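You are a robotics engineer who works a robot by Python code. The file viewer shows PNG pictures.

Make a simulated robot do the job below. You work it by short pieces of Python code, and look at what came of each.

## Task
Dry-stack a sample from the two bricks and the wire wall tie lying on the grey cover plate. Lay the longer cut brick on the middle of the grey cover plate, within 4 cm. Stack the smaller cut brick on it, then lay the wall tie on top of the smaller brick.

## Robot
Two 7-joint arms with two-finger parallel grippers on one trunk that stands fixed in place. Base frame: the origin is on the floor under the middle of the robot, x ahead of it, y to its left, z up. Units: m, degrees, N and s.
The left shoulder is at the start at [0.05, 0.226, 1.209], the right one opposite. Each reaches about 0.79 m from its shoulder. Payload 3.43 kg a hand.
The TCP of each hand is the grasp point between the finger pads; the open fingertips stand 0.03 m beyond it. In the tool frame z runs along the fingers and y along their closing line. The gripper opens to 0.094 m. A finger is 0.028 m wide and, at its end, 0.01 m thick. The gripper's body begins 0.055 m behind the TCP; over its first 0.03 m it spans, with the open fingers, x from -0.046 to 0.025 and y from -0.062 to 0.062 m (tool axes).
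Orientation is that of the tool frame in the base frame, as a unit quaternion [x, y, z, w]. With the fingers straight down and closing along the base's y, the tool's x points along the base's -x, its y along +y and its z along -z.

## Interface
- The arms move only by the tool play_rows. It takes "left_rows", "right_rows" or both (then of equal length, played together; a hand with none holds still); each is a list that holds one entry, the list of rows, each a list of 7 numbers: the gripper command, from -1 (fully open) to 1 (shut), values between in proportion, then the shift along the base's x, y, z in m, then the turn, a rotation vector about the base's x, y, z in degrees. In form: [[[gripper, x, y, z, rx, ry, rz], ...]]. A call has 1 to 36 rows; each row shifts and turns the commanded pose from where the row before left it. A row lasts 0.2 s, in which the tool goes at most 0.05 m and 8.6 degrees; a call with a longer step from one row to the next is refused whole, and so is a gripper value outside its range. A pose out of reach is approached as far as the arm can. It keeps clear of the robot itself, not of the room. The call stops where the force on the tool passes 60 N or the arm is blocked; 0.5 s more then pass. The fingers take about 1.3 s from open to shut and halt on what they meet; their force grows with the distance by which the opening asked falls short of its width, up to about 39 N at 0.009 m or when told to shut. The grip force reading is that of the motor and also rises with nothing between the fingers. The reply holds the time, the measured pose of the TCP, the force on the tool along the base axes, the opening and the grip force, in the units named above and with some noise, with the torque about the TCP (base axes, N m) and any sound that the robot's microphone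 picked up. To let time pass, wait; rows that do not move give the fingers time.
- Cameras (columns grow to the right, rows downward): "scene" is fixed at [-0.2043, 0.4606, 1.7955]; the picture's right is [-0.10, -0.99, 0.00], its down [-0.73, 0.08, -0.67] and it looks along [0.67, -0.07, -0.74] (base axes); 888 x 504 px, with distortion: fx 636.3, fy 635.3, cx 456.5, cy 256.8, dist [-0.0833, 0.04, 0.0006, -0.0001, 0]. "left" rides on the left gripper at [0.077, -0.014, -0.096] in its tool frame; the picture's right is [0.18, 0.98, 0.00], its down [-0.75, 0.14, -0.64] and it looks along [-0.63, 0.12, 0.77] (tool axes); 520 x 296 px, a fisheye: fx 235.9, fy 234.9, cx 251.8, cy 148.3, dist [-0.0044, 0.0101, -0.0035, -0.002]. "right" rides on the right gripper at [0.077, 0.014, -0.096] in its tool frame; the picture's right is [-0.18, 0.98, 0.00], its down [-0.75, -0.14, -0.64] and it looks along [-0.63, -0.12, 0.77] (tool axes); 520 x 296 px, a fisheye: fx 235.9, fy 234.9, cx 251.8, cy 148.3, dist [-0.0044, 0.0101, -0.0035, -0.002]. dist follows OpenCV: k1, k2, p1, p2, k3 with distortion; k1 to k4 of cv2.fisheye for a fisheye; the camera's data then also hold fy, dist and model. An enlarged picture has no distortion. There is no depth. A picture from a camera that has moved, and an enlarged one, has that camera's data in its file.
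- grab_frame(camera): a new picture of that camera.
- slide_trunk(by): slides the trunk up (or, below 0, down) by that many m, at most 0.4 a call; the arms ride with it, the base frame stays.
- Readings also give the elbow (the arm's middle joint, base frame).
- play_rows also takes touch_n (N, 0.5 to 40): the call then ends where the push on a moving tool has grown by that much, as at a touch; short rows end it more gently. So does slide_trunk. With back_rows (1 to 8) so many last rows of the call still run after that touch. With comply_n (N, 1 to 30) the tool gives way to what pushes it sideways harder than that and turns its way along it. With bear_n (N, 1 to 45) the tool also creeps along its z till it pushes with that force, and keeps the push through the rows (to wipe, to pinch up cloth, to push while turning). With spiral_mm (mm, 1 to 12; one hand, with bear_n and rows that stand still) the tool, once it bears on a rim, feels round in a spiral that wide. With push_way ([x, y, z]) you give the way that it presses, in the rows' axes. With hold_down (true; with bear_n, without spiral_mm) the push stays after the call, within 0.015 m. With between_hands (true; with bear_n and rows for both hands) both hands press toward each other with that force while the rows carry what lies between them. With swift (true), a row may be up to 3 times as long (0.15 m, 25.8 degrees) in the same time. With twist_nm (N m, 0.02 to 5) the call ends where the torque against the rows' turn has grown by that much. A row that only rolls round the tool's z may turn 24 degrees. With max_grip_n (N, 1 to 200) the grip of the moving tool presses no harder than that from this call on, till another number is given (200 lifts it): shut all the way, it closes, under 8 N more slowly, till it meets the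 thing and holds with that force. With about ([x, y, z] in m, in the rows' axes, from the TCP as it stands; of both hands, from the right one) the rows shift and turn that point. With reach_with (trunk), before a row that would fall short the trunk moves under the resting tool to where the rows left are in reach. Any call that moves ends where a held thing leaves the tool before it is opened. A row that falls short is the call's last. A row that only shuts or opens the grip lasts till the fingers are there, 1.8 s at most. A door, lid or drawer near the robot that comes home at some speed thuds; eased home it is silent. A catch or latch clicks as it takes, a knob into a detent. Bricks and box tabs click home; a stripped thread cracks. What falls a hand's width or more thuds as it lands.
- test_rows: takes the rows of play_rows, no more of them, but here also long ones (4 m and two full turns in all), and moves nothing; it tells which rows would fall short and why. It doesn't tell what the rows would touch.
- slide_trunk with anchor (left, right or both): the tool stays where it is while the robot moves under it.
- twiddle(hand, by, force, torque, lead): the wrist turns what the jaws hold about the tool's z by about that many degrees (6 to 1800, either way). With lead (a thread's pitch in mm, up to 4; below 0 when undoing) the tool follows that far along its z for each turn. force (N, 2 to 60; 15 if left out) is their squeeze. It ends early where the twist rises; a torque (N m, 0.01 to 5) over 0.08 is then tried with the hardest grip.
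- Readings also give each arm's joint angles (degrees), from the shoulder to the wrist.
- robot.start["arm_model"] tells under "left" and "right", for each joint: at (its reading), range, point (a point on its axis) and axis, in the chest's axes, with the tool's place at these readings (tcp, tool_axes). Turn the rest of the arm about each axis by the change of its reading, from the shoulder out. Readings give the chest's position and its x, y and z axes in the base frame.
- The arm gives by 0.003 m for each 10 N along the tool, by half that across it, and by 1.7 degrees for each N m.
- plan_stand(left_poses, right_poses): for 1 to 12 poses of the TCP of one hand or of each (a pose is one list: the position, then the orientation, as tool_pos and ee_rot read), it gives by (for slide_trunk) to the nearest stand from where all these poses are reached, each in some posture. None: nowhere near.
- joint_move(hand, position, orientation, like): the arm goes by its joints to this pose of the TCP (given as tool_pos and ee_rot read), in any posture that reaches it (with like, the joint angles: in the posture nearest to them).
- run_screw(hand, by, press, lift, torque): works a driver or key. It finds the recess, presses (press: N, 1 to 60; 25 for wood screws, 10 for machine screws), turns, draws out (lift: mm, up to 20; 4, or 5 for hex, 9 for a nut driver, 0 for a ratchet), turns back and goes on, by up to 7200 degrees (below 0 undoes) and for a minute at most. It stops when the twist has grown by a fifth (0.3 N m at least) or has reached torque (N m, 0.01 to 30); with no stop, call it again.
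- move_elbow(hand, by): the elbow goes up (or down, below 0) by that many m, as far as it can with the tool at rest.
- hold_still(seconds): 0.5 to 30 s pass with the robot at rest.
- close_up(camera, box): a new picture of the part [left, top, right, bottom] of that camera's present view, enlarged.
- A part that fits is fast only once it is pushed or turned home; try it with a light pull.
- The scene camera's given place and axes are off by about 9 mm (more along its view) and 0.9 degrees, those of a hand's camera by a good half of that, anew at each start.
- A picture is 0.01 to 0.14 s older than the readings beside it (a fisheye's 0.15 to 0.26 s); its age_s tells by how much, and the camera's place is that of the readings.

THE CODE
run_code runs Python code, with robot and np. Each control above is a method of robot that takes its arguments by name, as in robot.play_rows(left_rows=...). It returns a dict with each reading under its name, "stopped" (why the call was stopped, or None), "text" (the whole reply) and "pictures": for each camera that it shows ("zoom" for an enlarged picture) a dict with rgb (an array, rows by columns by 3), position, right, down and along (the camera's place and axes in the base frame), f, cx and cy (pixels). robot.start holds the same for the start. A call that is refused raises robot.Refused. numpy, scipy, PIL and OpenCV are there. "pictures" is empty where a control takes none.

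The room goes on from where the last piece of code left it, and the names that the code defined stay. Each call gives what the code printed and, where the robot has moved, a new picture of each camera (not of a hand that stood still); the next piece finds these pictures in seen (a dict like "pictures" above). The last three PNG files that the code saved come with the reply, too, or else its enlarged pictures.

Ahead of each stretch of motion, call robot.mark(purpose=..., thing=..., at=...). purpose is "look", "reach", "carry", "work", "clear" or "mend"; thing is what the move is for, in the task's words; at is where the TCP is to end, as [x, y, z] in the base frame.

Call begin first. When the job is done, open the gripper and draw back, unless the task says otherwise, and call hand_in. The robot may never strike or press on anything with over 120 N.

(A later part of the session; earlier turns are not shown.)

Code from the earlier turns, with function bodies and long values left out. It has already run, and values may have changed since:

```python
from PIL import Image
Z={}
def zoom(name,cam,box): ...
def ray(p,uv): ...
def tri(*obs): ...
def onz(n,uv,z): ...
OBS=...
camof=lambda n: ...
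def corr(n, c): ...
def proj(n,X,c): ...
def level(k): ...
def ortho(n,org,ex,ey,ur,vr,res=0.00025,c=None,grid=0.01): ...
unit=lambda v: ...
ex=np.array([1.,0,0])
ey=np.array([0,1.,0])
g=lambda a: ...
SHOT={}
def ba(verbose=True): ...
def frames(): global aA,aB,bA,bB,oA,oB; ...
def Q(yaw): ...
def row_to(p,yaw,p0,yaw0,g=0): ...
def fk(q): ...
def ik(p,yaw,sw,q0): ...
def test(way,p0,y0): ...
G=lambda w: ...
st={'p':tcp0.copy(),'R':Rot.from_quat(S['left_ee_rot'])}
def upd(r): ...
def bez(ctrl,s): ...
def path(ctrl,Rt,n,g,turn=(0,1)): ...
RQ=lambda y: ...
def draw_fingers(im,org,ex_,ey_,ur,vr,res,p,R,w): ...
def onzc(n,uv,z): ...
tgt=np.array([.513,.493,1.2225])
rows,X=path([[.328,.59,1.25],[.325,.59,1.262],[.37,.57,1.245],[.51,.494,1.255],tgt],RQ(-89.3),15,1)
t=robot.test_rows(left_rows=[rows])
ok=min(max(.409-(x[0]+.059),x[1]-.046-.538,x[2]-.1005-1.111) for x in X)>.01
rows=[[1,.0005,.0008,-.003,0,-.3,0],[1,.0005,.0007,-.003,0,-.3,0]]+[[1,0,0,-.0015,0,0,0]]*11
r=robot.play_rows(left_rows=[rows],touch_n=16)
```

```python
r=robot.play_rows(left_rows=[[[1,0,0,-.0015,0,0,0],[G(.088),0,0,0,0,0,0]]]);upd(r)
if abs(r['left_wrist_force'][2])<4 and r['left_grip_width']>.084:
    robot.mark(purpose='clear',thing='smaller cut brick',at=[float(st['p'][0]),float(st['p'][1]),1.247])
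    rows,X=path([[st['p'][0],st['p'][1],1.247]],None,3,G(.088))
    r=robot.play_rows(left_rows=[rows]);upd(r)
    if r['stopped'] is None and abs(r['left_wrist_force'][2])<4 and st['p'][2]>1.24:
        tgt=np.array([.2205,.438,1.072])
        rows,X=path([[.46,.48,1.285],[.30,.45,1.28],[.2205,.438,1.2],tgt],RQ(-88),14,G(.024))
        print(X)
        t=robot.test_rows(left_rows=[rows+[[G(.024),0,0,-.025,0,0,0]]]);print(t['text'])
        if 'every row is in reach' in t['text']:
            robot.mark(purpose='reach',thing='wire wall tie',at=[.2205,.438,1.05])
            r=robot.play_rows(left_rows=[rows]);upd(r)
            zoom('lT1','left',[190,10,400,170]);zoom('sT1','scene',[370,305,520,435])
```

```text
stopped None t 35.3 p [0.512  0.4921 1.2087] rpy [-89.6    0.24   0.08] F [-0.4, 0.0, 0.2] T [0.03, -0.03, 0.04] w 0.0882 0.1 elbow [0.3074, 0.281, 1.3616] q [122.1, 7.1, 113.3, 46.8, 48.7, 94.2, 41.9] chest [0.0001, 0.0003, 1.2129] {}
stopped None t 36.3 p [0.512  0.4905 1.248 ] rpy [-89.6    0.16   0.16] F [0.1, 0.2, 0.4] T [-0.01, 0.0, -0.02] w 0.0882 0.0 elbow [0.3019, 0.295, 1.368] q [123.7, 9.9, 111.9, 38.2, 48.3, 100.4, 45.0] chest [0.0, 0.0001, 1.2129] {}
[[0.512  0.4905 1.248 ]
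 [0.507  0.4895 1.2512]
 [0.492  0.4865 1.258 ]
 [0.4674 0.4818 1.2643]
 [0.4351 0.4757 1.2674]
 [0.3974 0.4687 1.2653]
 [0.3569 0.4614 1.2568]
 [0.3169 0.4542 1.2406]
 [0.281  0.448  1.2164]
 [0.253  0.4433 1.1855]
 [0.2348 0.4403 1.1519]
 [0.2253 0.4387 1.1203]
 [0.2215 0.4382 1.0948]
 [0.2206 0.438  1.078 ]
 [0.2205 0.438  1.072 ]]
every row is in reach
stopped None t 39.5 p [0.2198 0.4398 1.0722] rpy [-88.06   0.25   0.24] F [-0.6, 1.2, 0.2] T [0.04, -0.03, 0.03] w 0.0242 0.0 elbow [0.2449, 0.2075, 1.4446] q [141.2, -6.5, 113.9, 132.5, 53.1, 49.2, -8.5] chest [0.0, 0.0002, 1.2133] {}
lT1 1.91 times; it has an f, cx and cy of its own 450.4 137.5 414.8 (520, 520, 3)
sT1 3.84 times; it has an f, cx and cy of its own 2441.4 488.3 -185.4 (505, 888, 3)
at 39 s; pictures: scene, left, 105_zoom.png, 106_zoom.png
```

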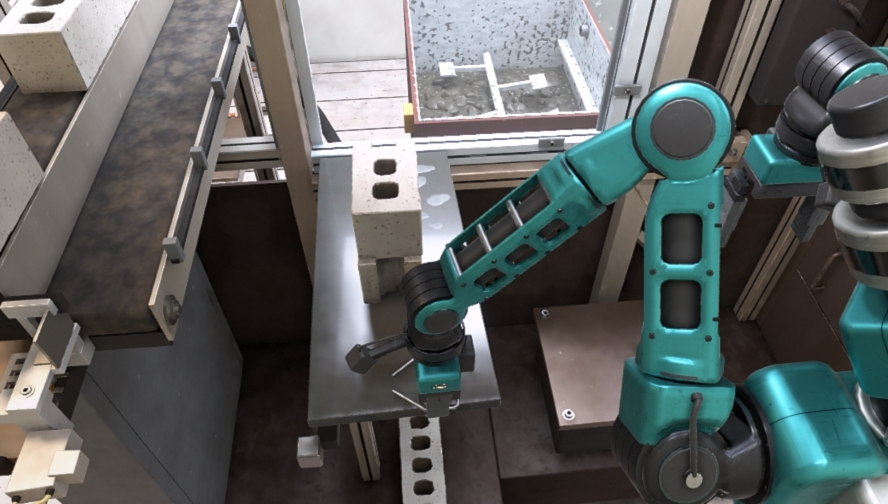

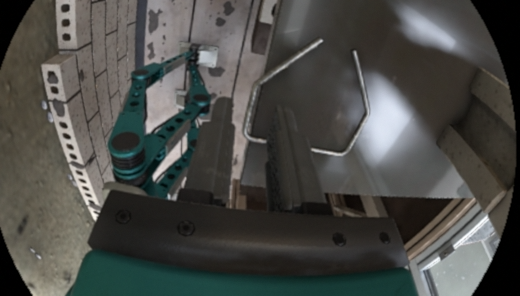

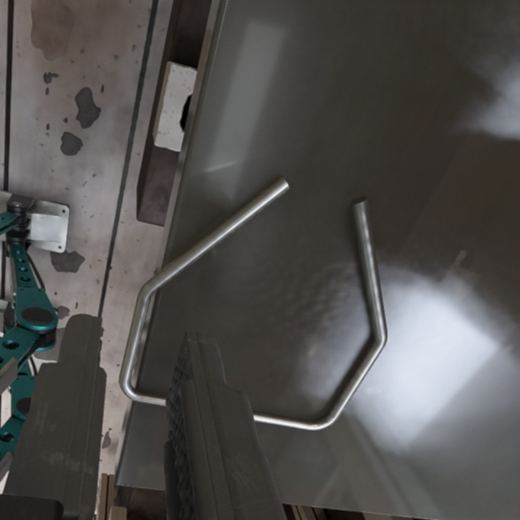

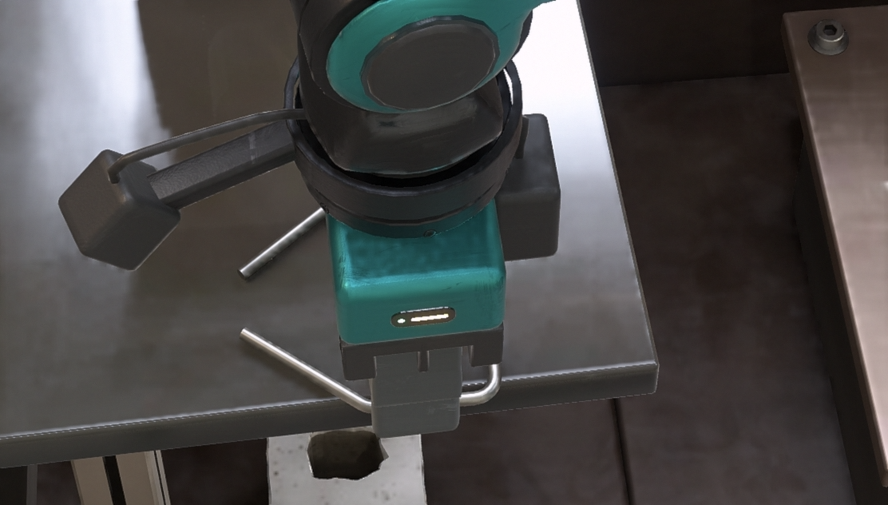

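```python
for k,uv in {'T0':(360,202),'T1':(381,341),'T2':(324,423),'T3':(128,391),'T4':(146,290),'T5':(285,183)}.items():
    OBS[k].append(('lT1',uv))
SHOT['lT1']=3
C,h,H,P=ba(False)
for k in ['T0','T1','T2','T3','T4','T5']:print(k,P[k])
org=np.array([0,0,h+.002])
im=ortho('lT1',org,ex,ey,(.19,.33),(.395,.51),res=.00016,grid=.005);draw_fingers(im,org,ex,ey,(.19,.33),(.395,.51),.00016,st['p'],st['R'],.0242)
Image.fromarray(im).save('oT.png')
print(Z['lT1']['position'])
for uv in [(101,318),(186,333)]:print(onzc('lT1',uv,Z['lT1']['position'][2]-.126))
zoom('sS','scene',[335,125,440,315])
im=ortho('sS',[0,0,h+2*H],ex,ey,(.40,.6),(.43,.55),res=.00025);Image.fromarray(im).save('oS.png')
```

```text
cost 37.295561904993605 134 h 1.0195862405364078 0.0011227493708877334 H 0.0912392480852268 f [-0.0001  0.0008  0.    ] shots [[-0.0001  0.      0.0001  0.0001 -0.0001 -0.0001]
 [ 0.0001 -0.0002 -0.0001  0.0001  0.0001  0.0002]
 [ 0.0004  0.0001 -0.     -0.0001  0.0004  0.0001]
 [-0.0001  0.0001  0.     -0.0001 -0.0001  0.    ]]
s [0.0005 0.0001 0.01  ] [-0.1959 -0.016  -0.6412]
l [-0.0002 -0.0034 -0.0017] [0.4095 0.0226 0.2862]
r [-0.0039  0.0018 -0.0026] [ 0.015  -0.0938 -0.3766]
T0 [0.2772 0.498  1.0223]
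T1 [0.3094 0.456  1.0228]
T2 [0.3085 0.4134 1.0217]
T3 [0.2221 0.4126 1.0212]
T4 [0.2202 0.4561 1.0217]
T5 [0.2531 0.4979 1.0214]
[0.204  0.516  1.1701]
[0.2061 0.4544 1.0441]
[0.2329 0.4549 1.0441]
sS 2.64 times; it has an f, cx and cy of its own 1677.9 626.9 350.4 (505, 888, 3)
at 39 s; pictures: oT.png, oS.png
```

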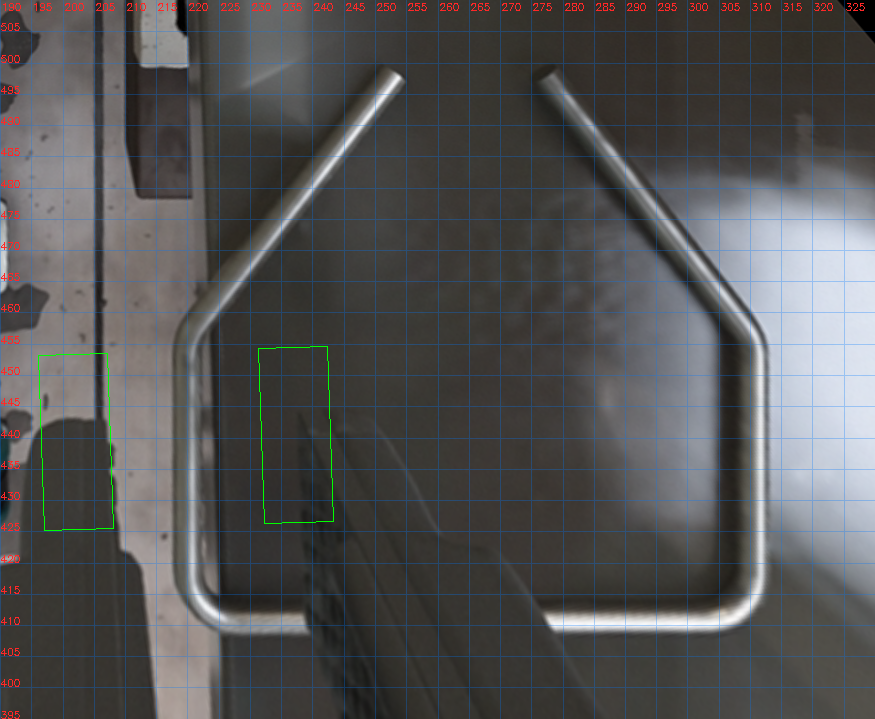

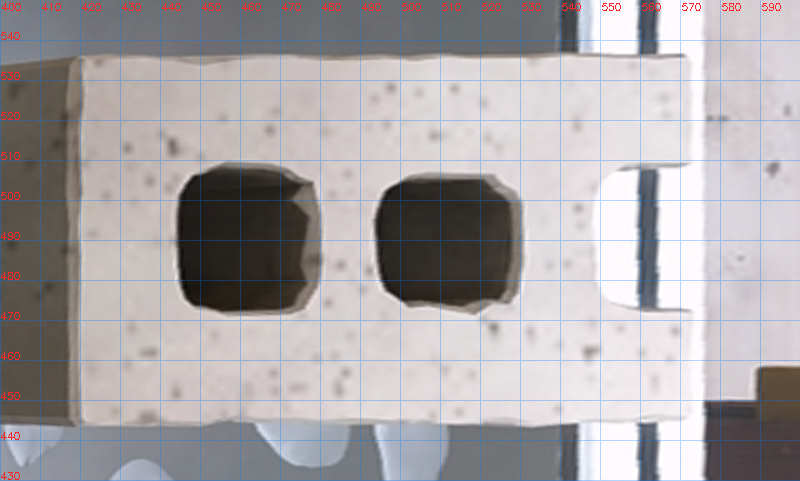

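```python
tgt=np.array([.2206,.4365,1.054])
rows,X=path([[.2206,.4365,1.066],tgt],RQ(-90),4,G(.018))
rows+=[[G(.018),0,0,-.001,0,0,0]]*8
r=robot.play_rows(left_rows=[rows],touch_n=3);upd(r)
zoom('lT2','left',[190,10,400,170])
```

```text
stopped stopped in row 11 (left hand): the force on the tool changed by as much as was asked; the commanded pose now lies on the row's line, as far along as the tool got t 42.2 p [0.2193 0.4356 1.0505] rpy [-89.84  -0.24  -0.24] F [-0.2, -0.1, 0.4] T [-0.01, -0.01, 0.01] w 0.0184 0.0 elbow [0.2508, 0.2267, 1.4401] q [140.7, -3.6, 117.5, 133.7, 57.0, 44.8, -12.8] chest [-0.0001, 0.0, 1.2132] {}
lT2 1.91 times; it has an f, cx and cy of its own 450.4 137.5 414.8 (520, 520, 3)
at 42 s; pictures: scene, left, 110_zoom.png
```

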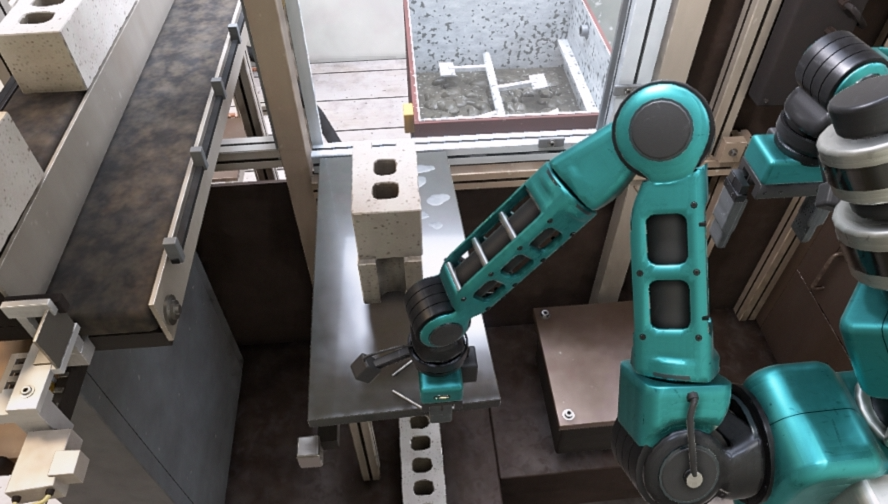

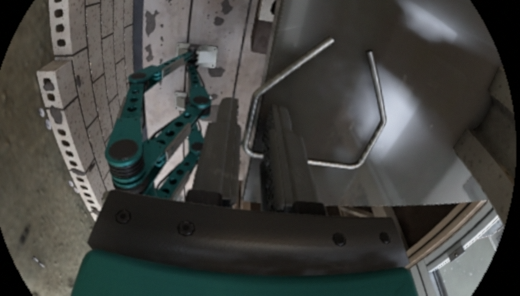

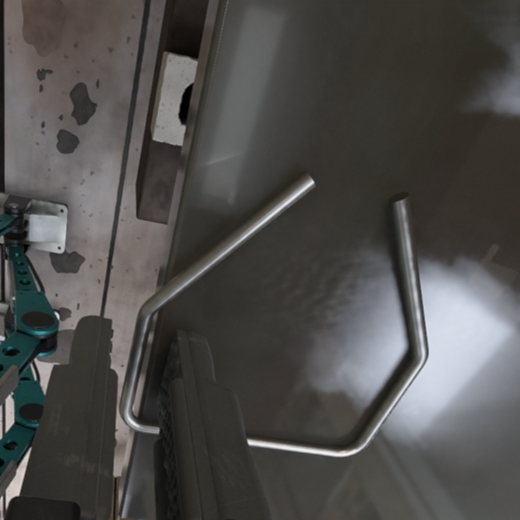

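```python
r=robot.play_rows(left_rows=[[[1,0,0,0,0,0,0]]]);upd(r)
gpT=st['p'].copy()
zoom('lT3','left',[190,10,400,170])
robot.mark(purpose='carry',thing='wire wall tie',at=[.451,.476,1.233])
if r['left_grip_width']>.0008:
    rows,X=path([st['p']+[0,0,.025]],None,3,1)
    r=robot.play_rows(left_rows=[rows]);upd(r)
    zoom('lT4','left',[190,10,400,170]);zoom('rT4','right',[410,0,500,70])
```

```text
stopped None t 43.0 p [0.2193 0.4357 1.0506] rpy [-89.84  -0.24  -0.24] F [-0.8, 0.6, 0.9] T [0.0, -0.02, -0.01] w 0.0032 39.0 elbow [0.2508, 0.2267, 1.4401] q [140.7, -3.6, 117.5, 133.7, 57.0, 44.8, -12.8] chest [0.0, 0.0001, 1.2133] {}
lT3 1.91 times; it has an f, cx and cy of its own 450.4 137.5 414.8 (520, 520, 3)
stopped None t 44.0 p [0.2205 0.437  1.0745] rpy [-89.84  -0.32  -0.32] F [-0.3, -1.2, 0.0] T [0.01, 0.03, -0.03] w 0.0032 38.6 elbow [0.2444, 0.2064, 1.446] q [141.8, -6.9, 113.9, 132.7, 52.8, 49.8, -10.0] chest [0.0, 0.0001, 1.2133] {}
lT4 1.91 times; it has an f, cx and cy of its own 450.4 137.5 414.8 (520, 520, 3)
rT4 1.27 times; it has an f, cx and cy of its own 300.5 -124.5 644.2 (520, 520, 3)
at 44 s; pictures: scene, left, 113_zoom.png, 115_zoom.png, 116_zoom.png
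```

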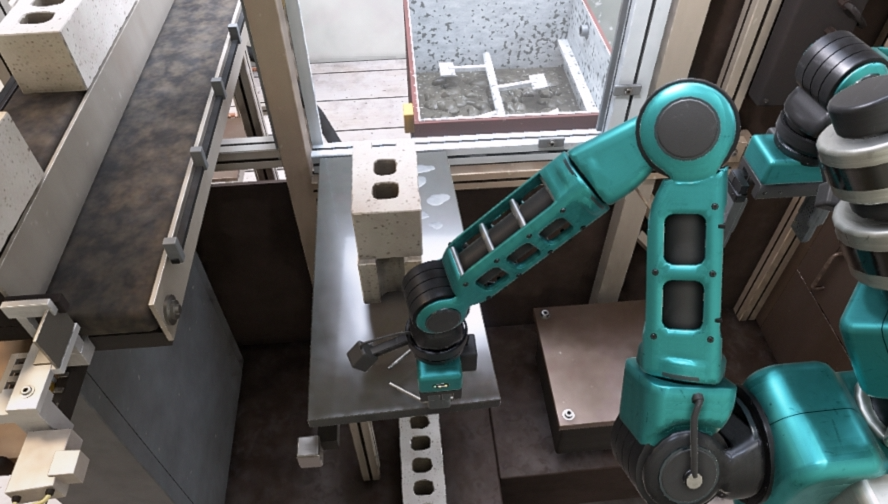

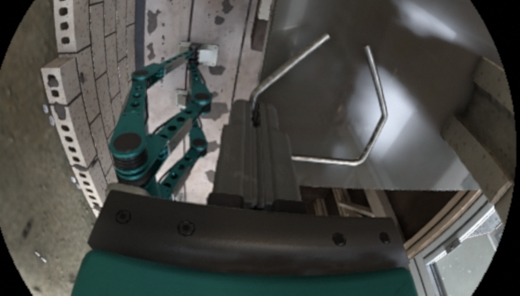

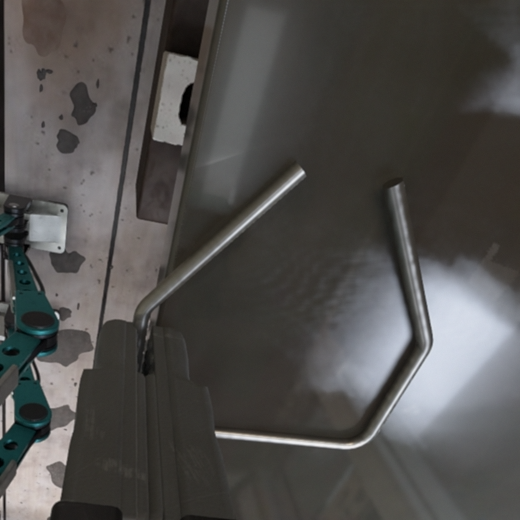

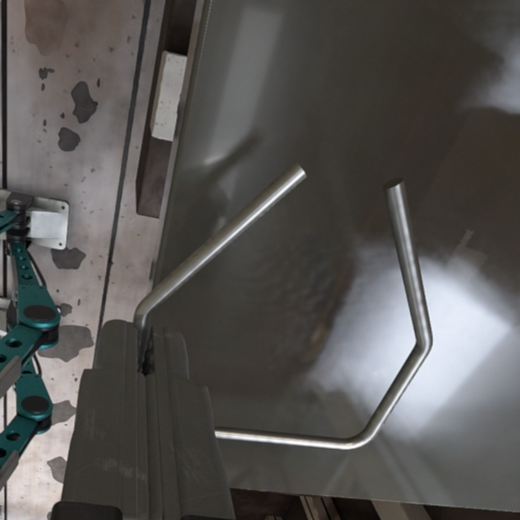

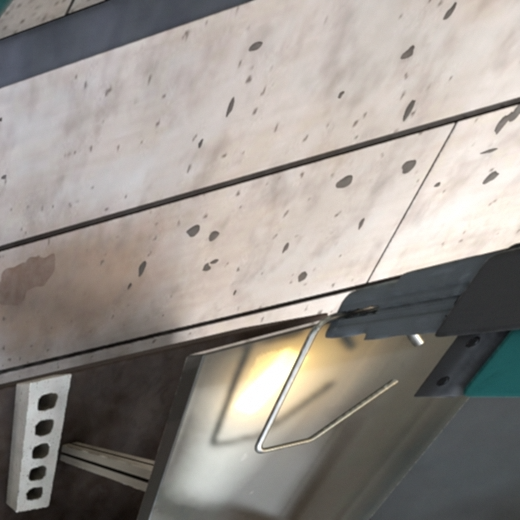

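```python
def tric(*obs):
    A=np.zeros((3,3));b=np.zeros(3)
    for n,uv in obs:
        o,R=corr(n,C);p=Z[n];d=unit(R@[(uv[0]-p['cx'])/p['f'],(uv[1]-p['cy'])/p['f'],1]);Mx=np.eye(3)-np.outer(d,d);A+=Mx;b+=Mx@o
    return np.linalg.solve(A,b)
TT={}
for k,a,b in [('T0',(393,183),(396,381)),('T1',(425,343),(311,439)),('T2',(363,441),(259,449)),('T5',(301,170),(421,343))]:
    TT[k]=tric(('lT4',a),('rT4',b));print(k,TT[k],TT[k]-st['p'],onzc('lT4',a,st['p'][2]-.0288)-st['p'])
tgt=np.array([.452,.475,1.243])
rows,X=path([[.222,.437,1.2],[.25,.44,1.285],[.34,.455,1.275],[.44,.474,1.28],tgt],RQ(-91),14,1)
cl=[max(.409-(x[0]+.093),x[2]-.031-1.202) for x in X];print(np.round(cl,3))
t=robot.test_rows(left_rows=[rows]);print(t['text'])
if min(cl)>.009 and 'every row is in reach' in t['text'] and min(v[2] for v in TT.values())>st['p'][2]-.034:
    r=robot.play_rows(left_rows=[rows]);upd(r)
    zoom('lT5','left',[180,10,440,190]);zoom('sT5','scene',[335,125,440,235])
```

```text
T0 [0.2731 0.503  1.0458] [ 0.0526  0.066  -0.0287] [ 0.0539  0.0662 -0.0288]
T1 [0.3079 0.4623 1.0456] [ 0.0874  0.0253 -0.0289] [ 0.0893  0.0254 -0.0288]
T2 [0.3089 0.4194 1.0456] [ 0.0884 -0.0176 -0.0289] [ 0.0912 -0.0178 -0.0288]
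T5 [0.2492 0.5016 1.0457] [ 0.0287  0.0646 -0.0288] [ 0.0298  0.0647 -0.0288]
[0.095 0.095 0.095 0.093 0.089 0.081 0.064 0.036 0.029 0.036 0.037 0.033
 0.025 0.015 0.01 ]
every row is in reach
stopped None t 47.3 p [0.4526 0.4722 1.2419] rpy [-90.81  -0.16  -0.16] F [-0.2, 0.5, 0.2] T [0.01, 0.0, 0.0] w 0.0032 38.9 elbow [0.2881, 0.2326, 1.4022] q [129.8, -2.7, 108.2, 66.9, 47.9, 93.2, 30.4] chest [0.0, 0.0001, 1.2134] {}
lT5 1.39 times; it has an f, cx and cy of its own 327.5 117.3 370.4 (520, 520, 3)
sT5 4.55 times; it has an f, cx and cy of its own 2892.0 759.2 603.9 (505, 888, 3)
at 47 s; pictures: scene, left, 120_zoom.png, 121_zoom.png
```

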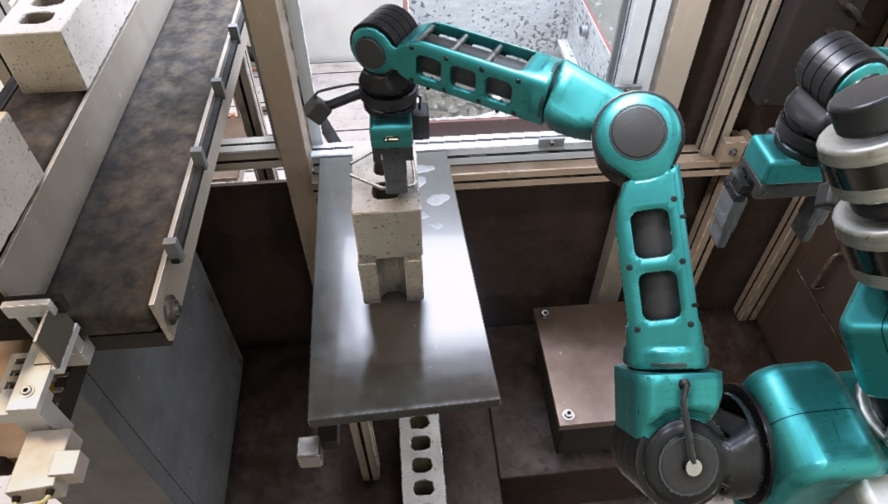

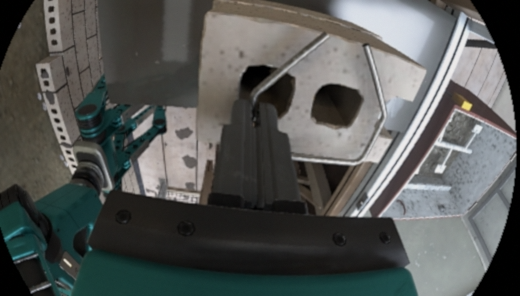

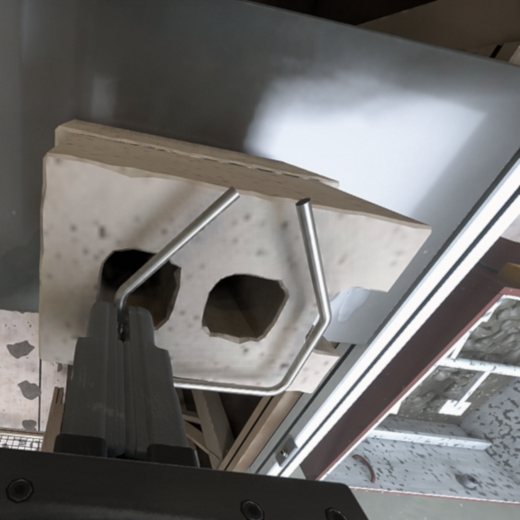

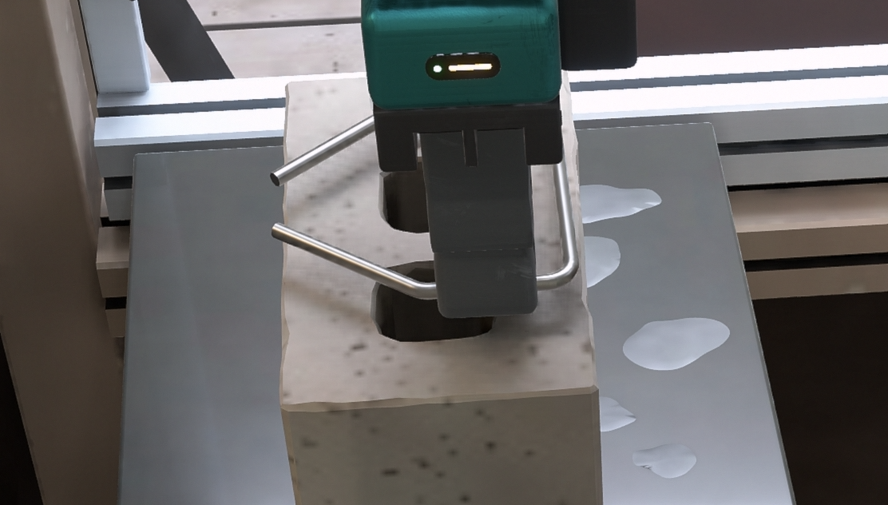

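```python
print('brick',onzc('lT5',(45,153),1.2015),onzc('lT5',(431,228),1.2015),onzc('lT5',(314,394),1.202),'tie',onzc('lT5',(279,389),1.2131),onzc('lT5',(303,202),1.2131),onzc('lT5',(236,191),1.2131))
rows=[[1,0,-.0004,-.003,0,0,-.6],[1,0,-.0004,-.003,0,0,-.6]]+[[1,0,0,-.001,0,0,0]]*9
r=robot.play_rows(left_rows=[rows],touch_n=3);upd(r)
if r['stopped'] and 'force' in r['stopped'] and st['p'][2]<1.2355:
    r=robot.play_rows(left_rows=[[[G(.018),0,0,0,0,0,0]]]);upd(r)
zoom('lT6','left',[180,10,440,190]);zoom('sT6','scene',[335,125,440,235])
```

```text
brick [0.4158 0.5361 1.2015] [0.5681 0.5361 1.2015] [0.5712 0.4445 1.202 ] tie [0.5403 0.4539 1.2131] [0.5064 0.538  1.2131] [0.482  0.5374 1.2131]
stopped stopped in row 8 (left hand): the force on the tool changed by as much as was asked; the commanded pose now lies on the row's line, as far along as the tool got t 49.4 p [0.4533 0.473  1.2339] rpy [-92.11  -0.08  -0.08] F [-1.0, -0.4, 1.1] T [-0.02, -0.02, 0.0] w 0.0032 39.2 elbow [0.2911, 0.2283, 1.4004] q [129.3, -3.0, 108.6, 68.1, 48.2, 92.1, 28.6] chest [0.0, 0.0001, 1.2133] {}
stopped None t 50.2 p [0.4538 0.473  1.2338] rpy [-92.11   0.    -0.  ] F [-0.3, 0.4, 0.0] T [-0.01, 0.01, 0.02] w 0.0181 0.1 elbow [0.2911, 0.2283, 1.4004] q [129.2, -2.9, 108.6, 68.0, 48.2, 92.1, 28.7] chest [0.0, 0.0001, 1.2134] {}
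lT6 1.39 times; it has an f, cx and cy of its own 327.5 117.3 370.4 (520, 520, 3)
sT6 4.55 times; it has an f, cx and cy of its own 2892.0 759.2 603.9 (505, 888, 3)
at 50 s; pictures: scene, left, 125_zoom.png, 126_zoom.png
```

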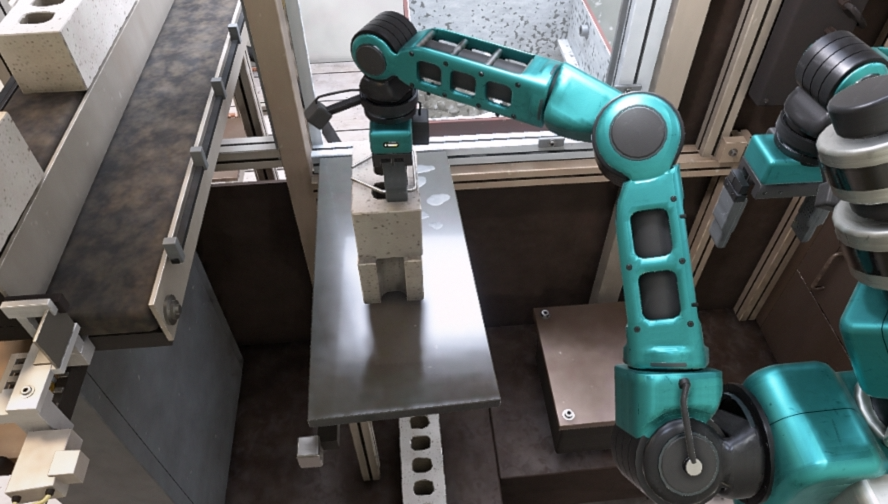

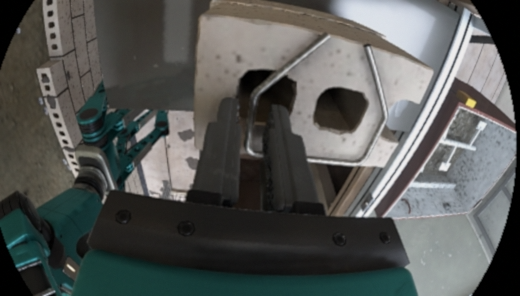

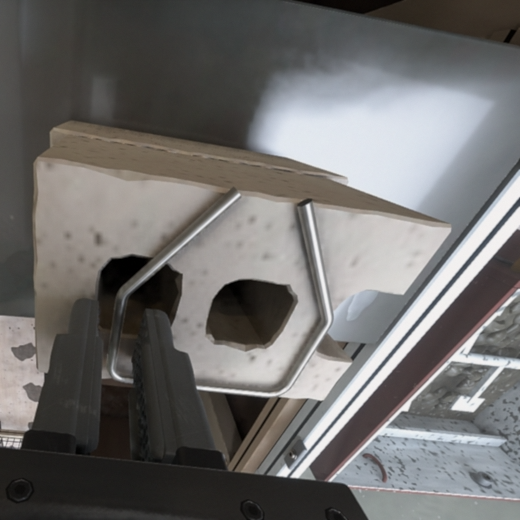

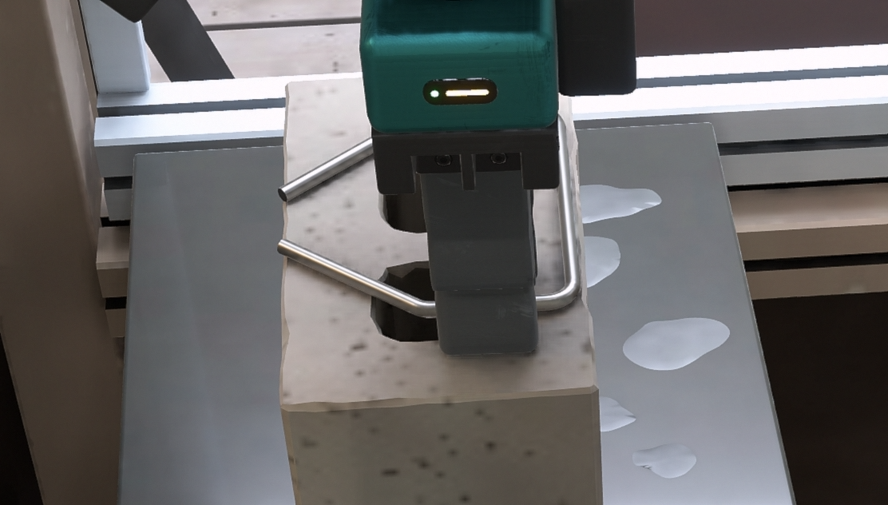

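```python
tgt=np.array([.35,.555,1.31])
p0=st['p']
rows,X=path([p0+[0,0,.06],p0+[-.01,.005,.078],tgt],None,9,[G(.018)]*3+[-1]*6)
t=robot.test_rows(left_rows=[rows]);print(t['text'])
if 'every row is in reach' in t['text']:
    robot.mark(purpose='clear',thing='wire wall tie',at=tgt.tolist())
    r=robot.play_rows(left_rows=[rows]);upd(r)
zoom('sE','scene',[290,120,520,440]);zoom('sE2','scene',[335,125,440,315]);zoom('lE','left',[260,90,460,230])
```

```text
every row is in reach
stopped None t 52.4 p [0.3497 0.5554 1.311 ] rpy [-92.11  -0.24   0.08] F [0.0, 0.2, 0.5] T [-0.01, 0.01, -0.02] w 0.0939 0.0 elbow [0.2441, 0.2867, 1.4391] q [140.2, 8.0, 99.6, 63.2, 38.6, 98.8, 16.9] chest [0.0004, 0.0012, 1.2133] {}
sE 1.56 times; it has an f, cx and cy of its own 991.3 525.3 215.5 (505, 888, 3)
sE2 2.64 times; it has an f, cx and cy of its own 1677.9 626.9 350.4 (505, 888, 3)
lE 1.75 times; it has an f, cx and cy of its own 412.2 -14.5 227.3 (520, 520, 3)
at 52 s; pictures: scene, left, 130_zoom.png, 131_zoom.png, 132_zoom.png
```

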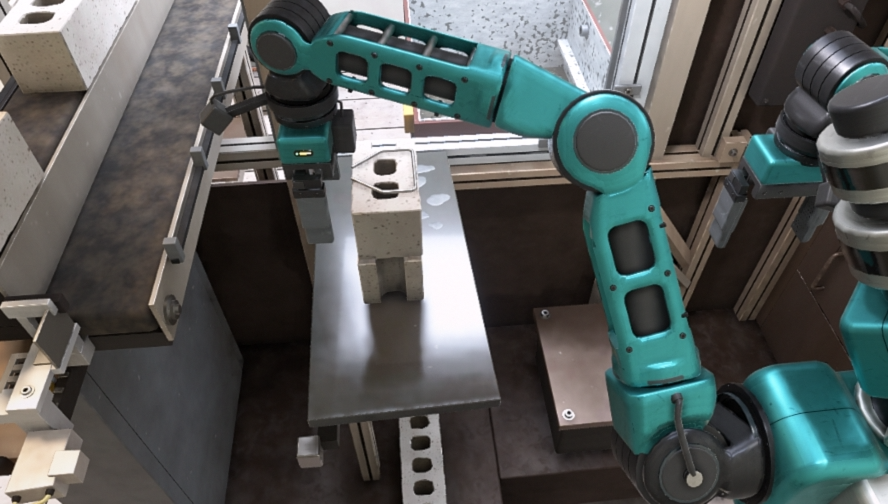

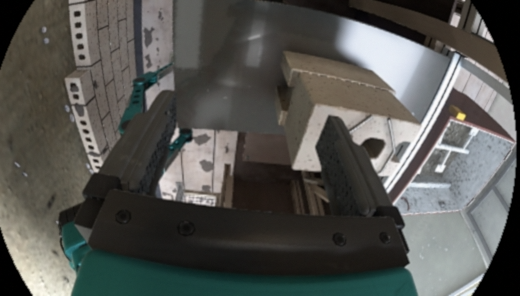

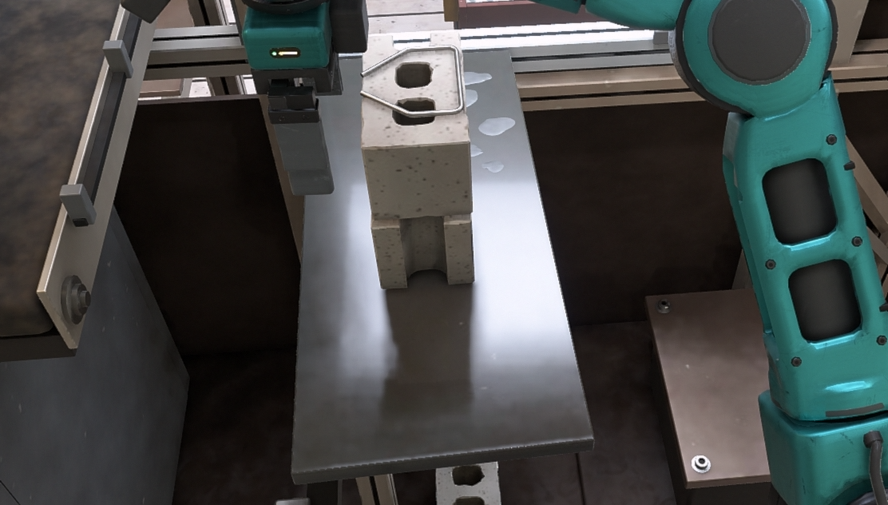

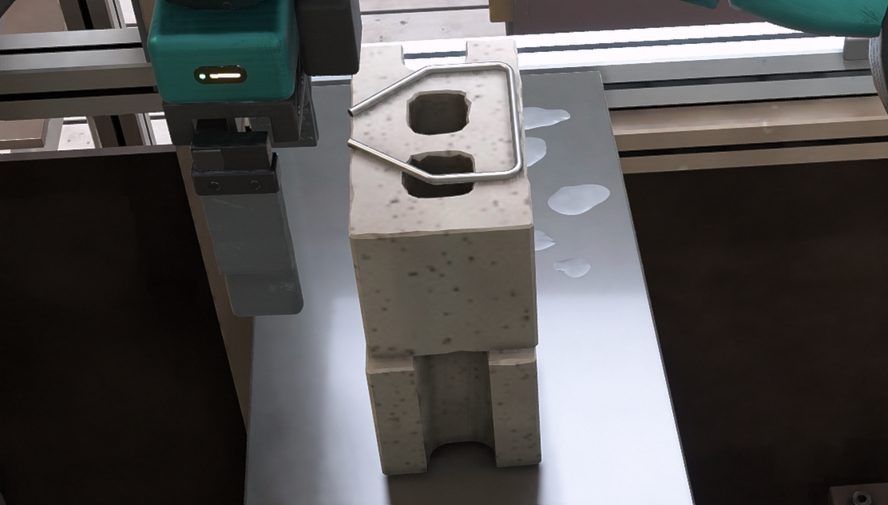

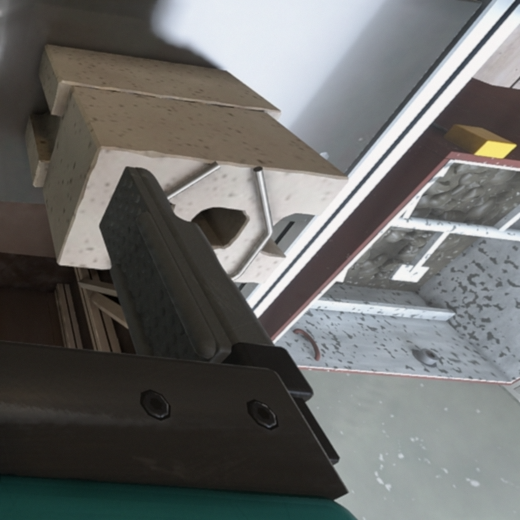

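```python
a=onzc('sE2',(384,475),h);b=onzc('sE2',(541,463),h);c=onzc('lE',(224,70),h)
cA=(b+c)/2
pcn=np.mean([onzc('sE',(292,472),h),onzc('sE',(594,437),h),P['Pfr'],P['Pfl']],0)
print(a,b,c,'brick centre',cA,'plate centre',pcn,'off',np.linalg.norm((cA-pcn)[:2]))
```

```text
[0.41   0.5366 1.0196] [0.4107 0.4457 1.0196] [0.5776 0.5401 1.0196] brick centre [0.4941 0.4929 1.0196] plate centre [0.4971 0.492  1.0196] off 0.0031246020033185527
at 52 s; pictures: none, as the robot has not moved
```

Request:
hand_in()

```text
Handed in.
```

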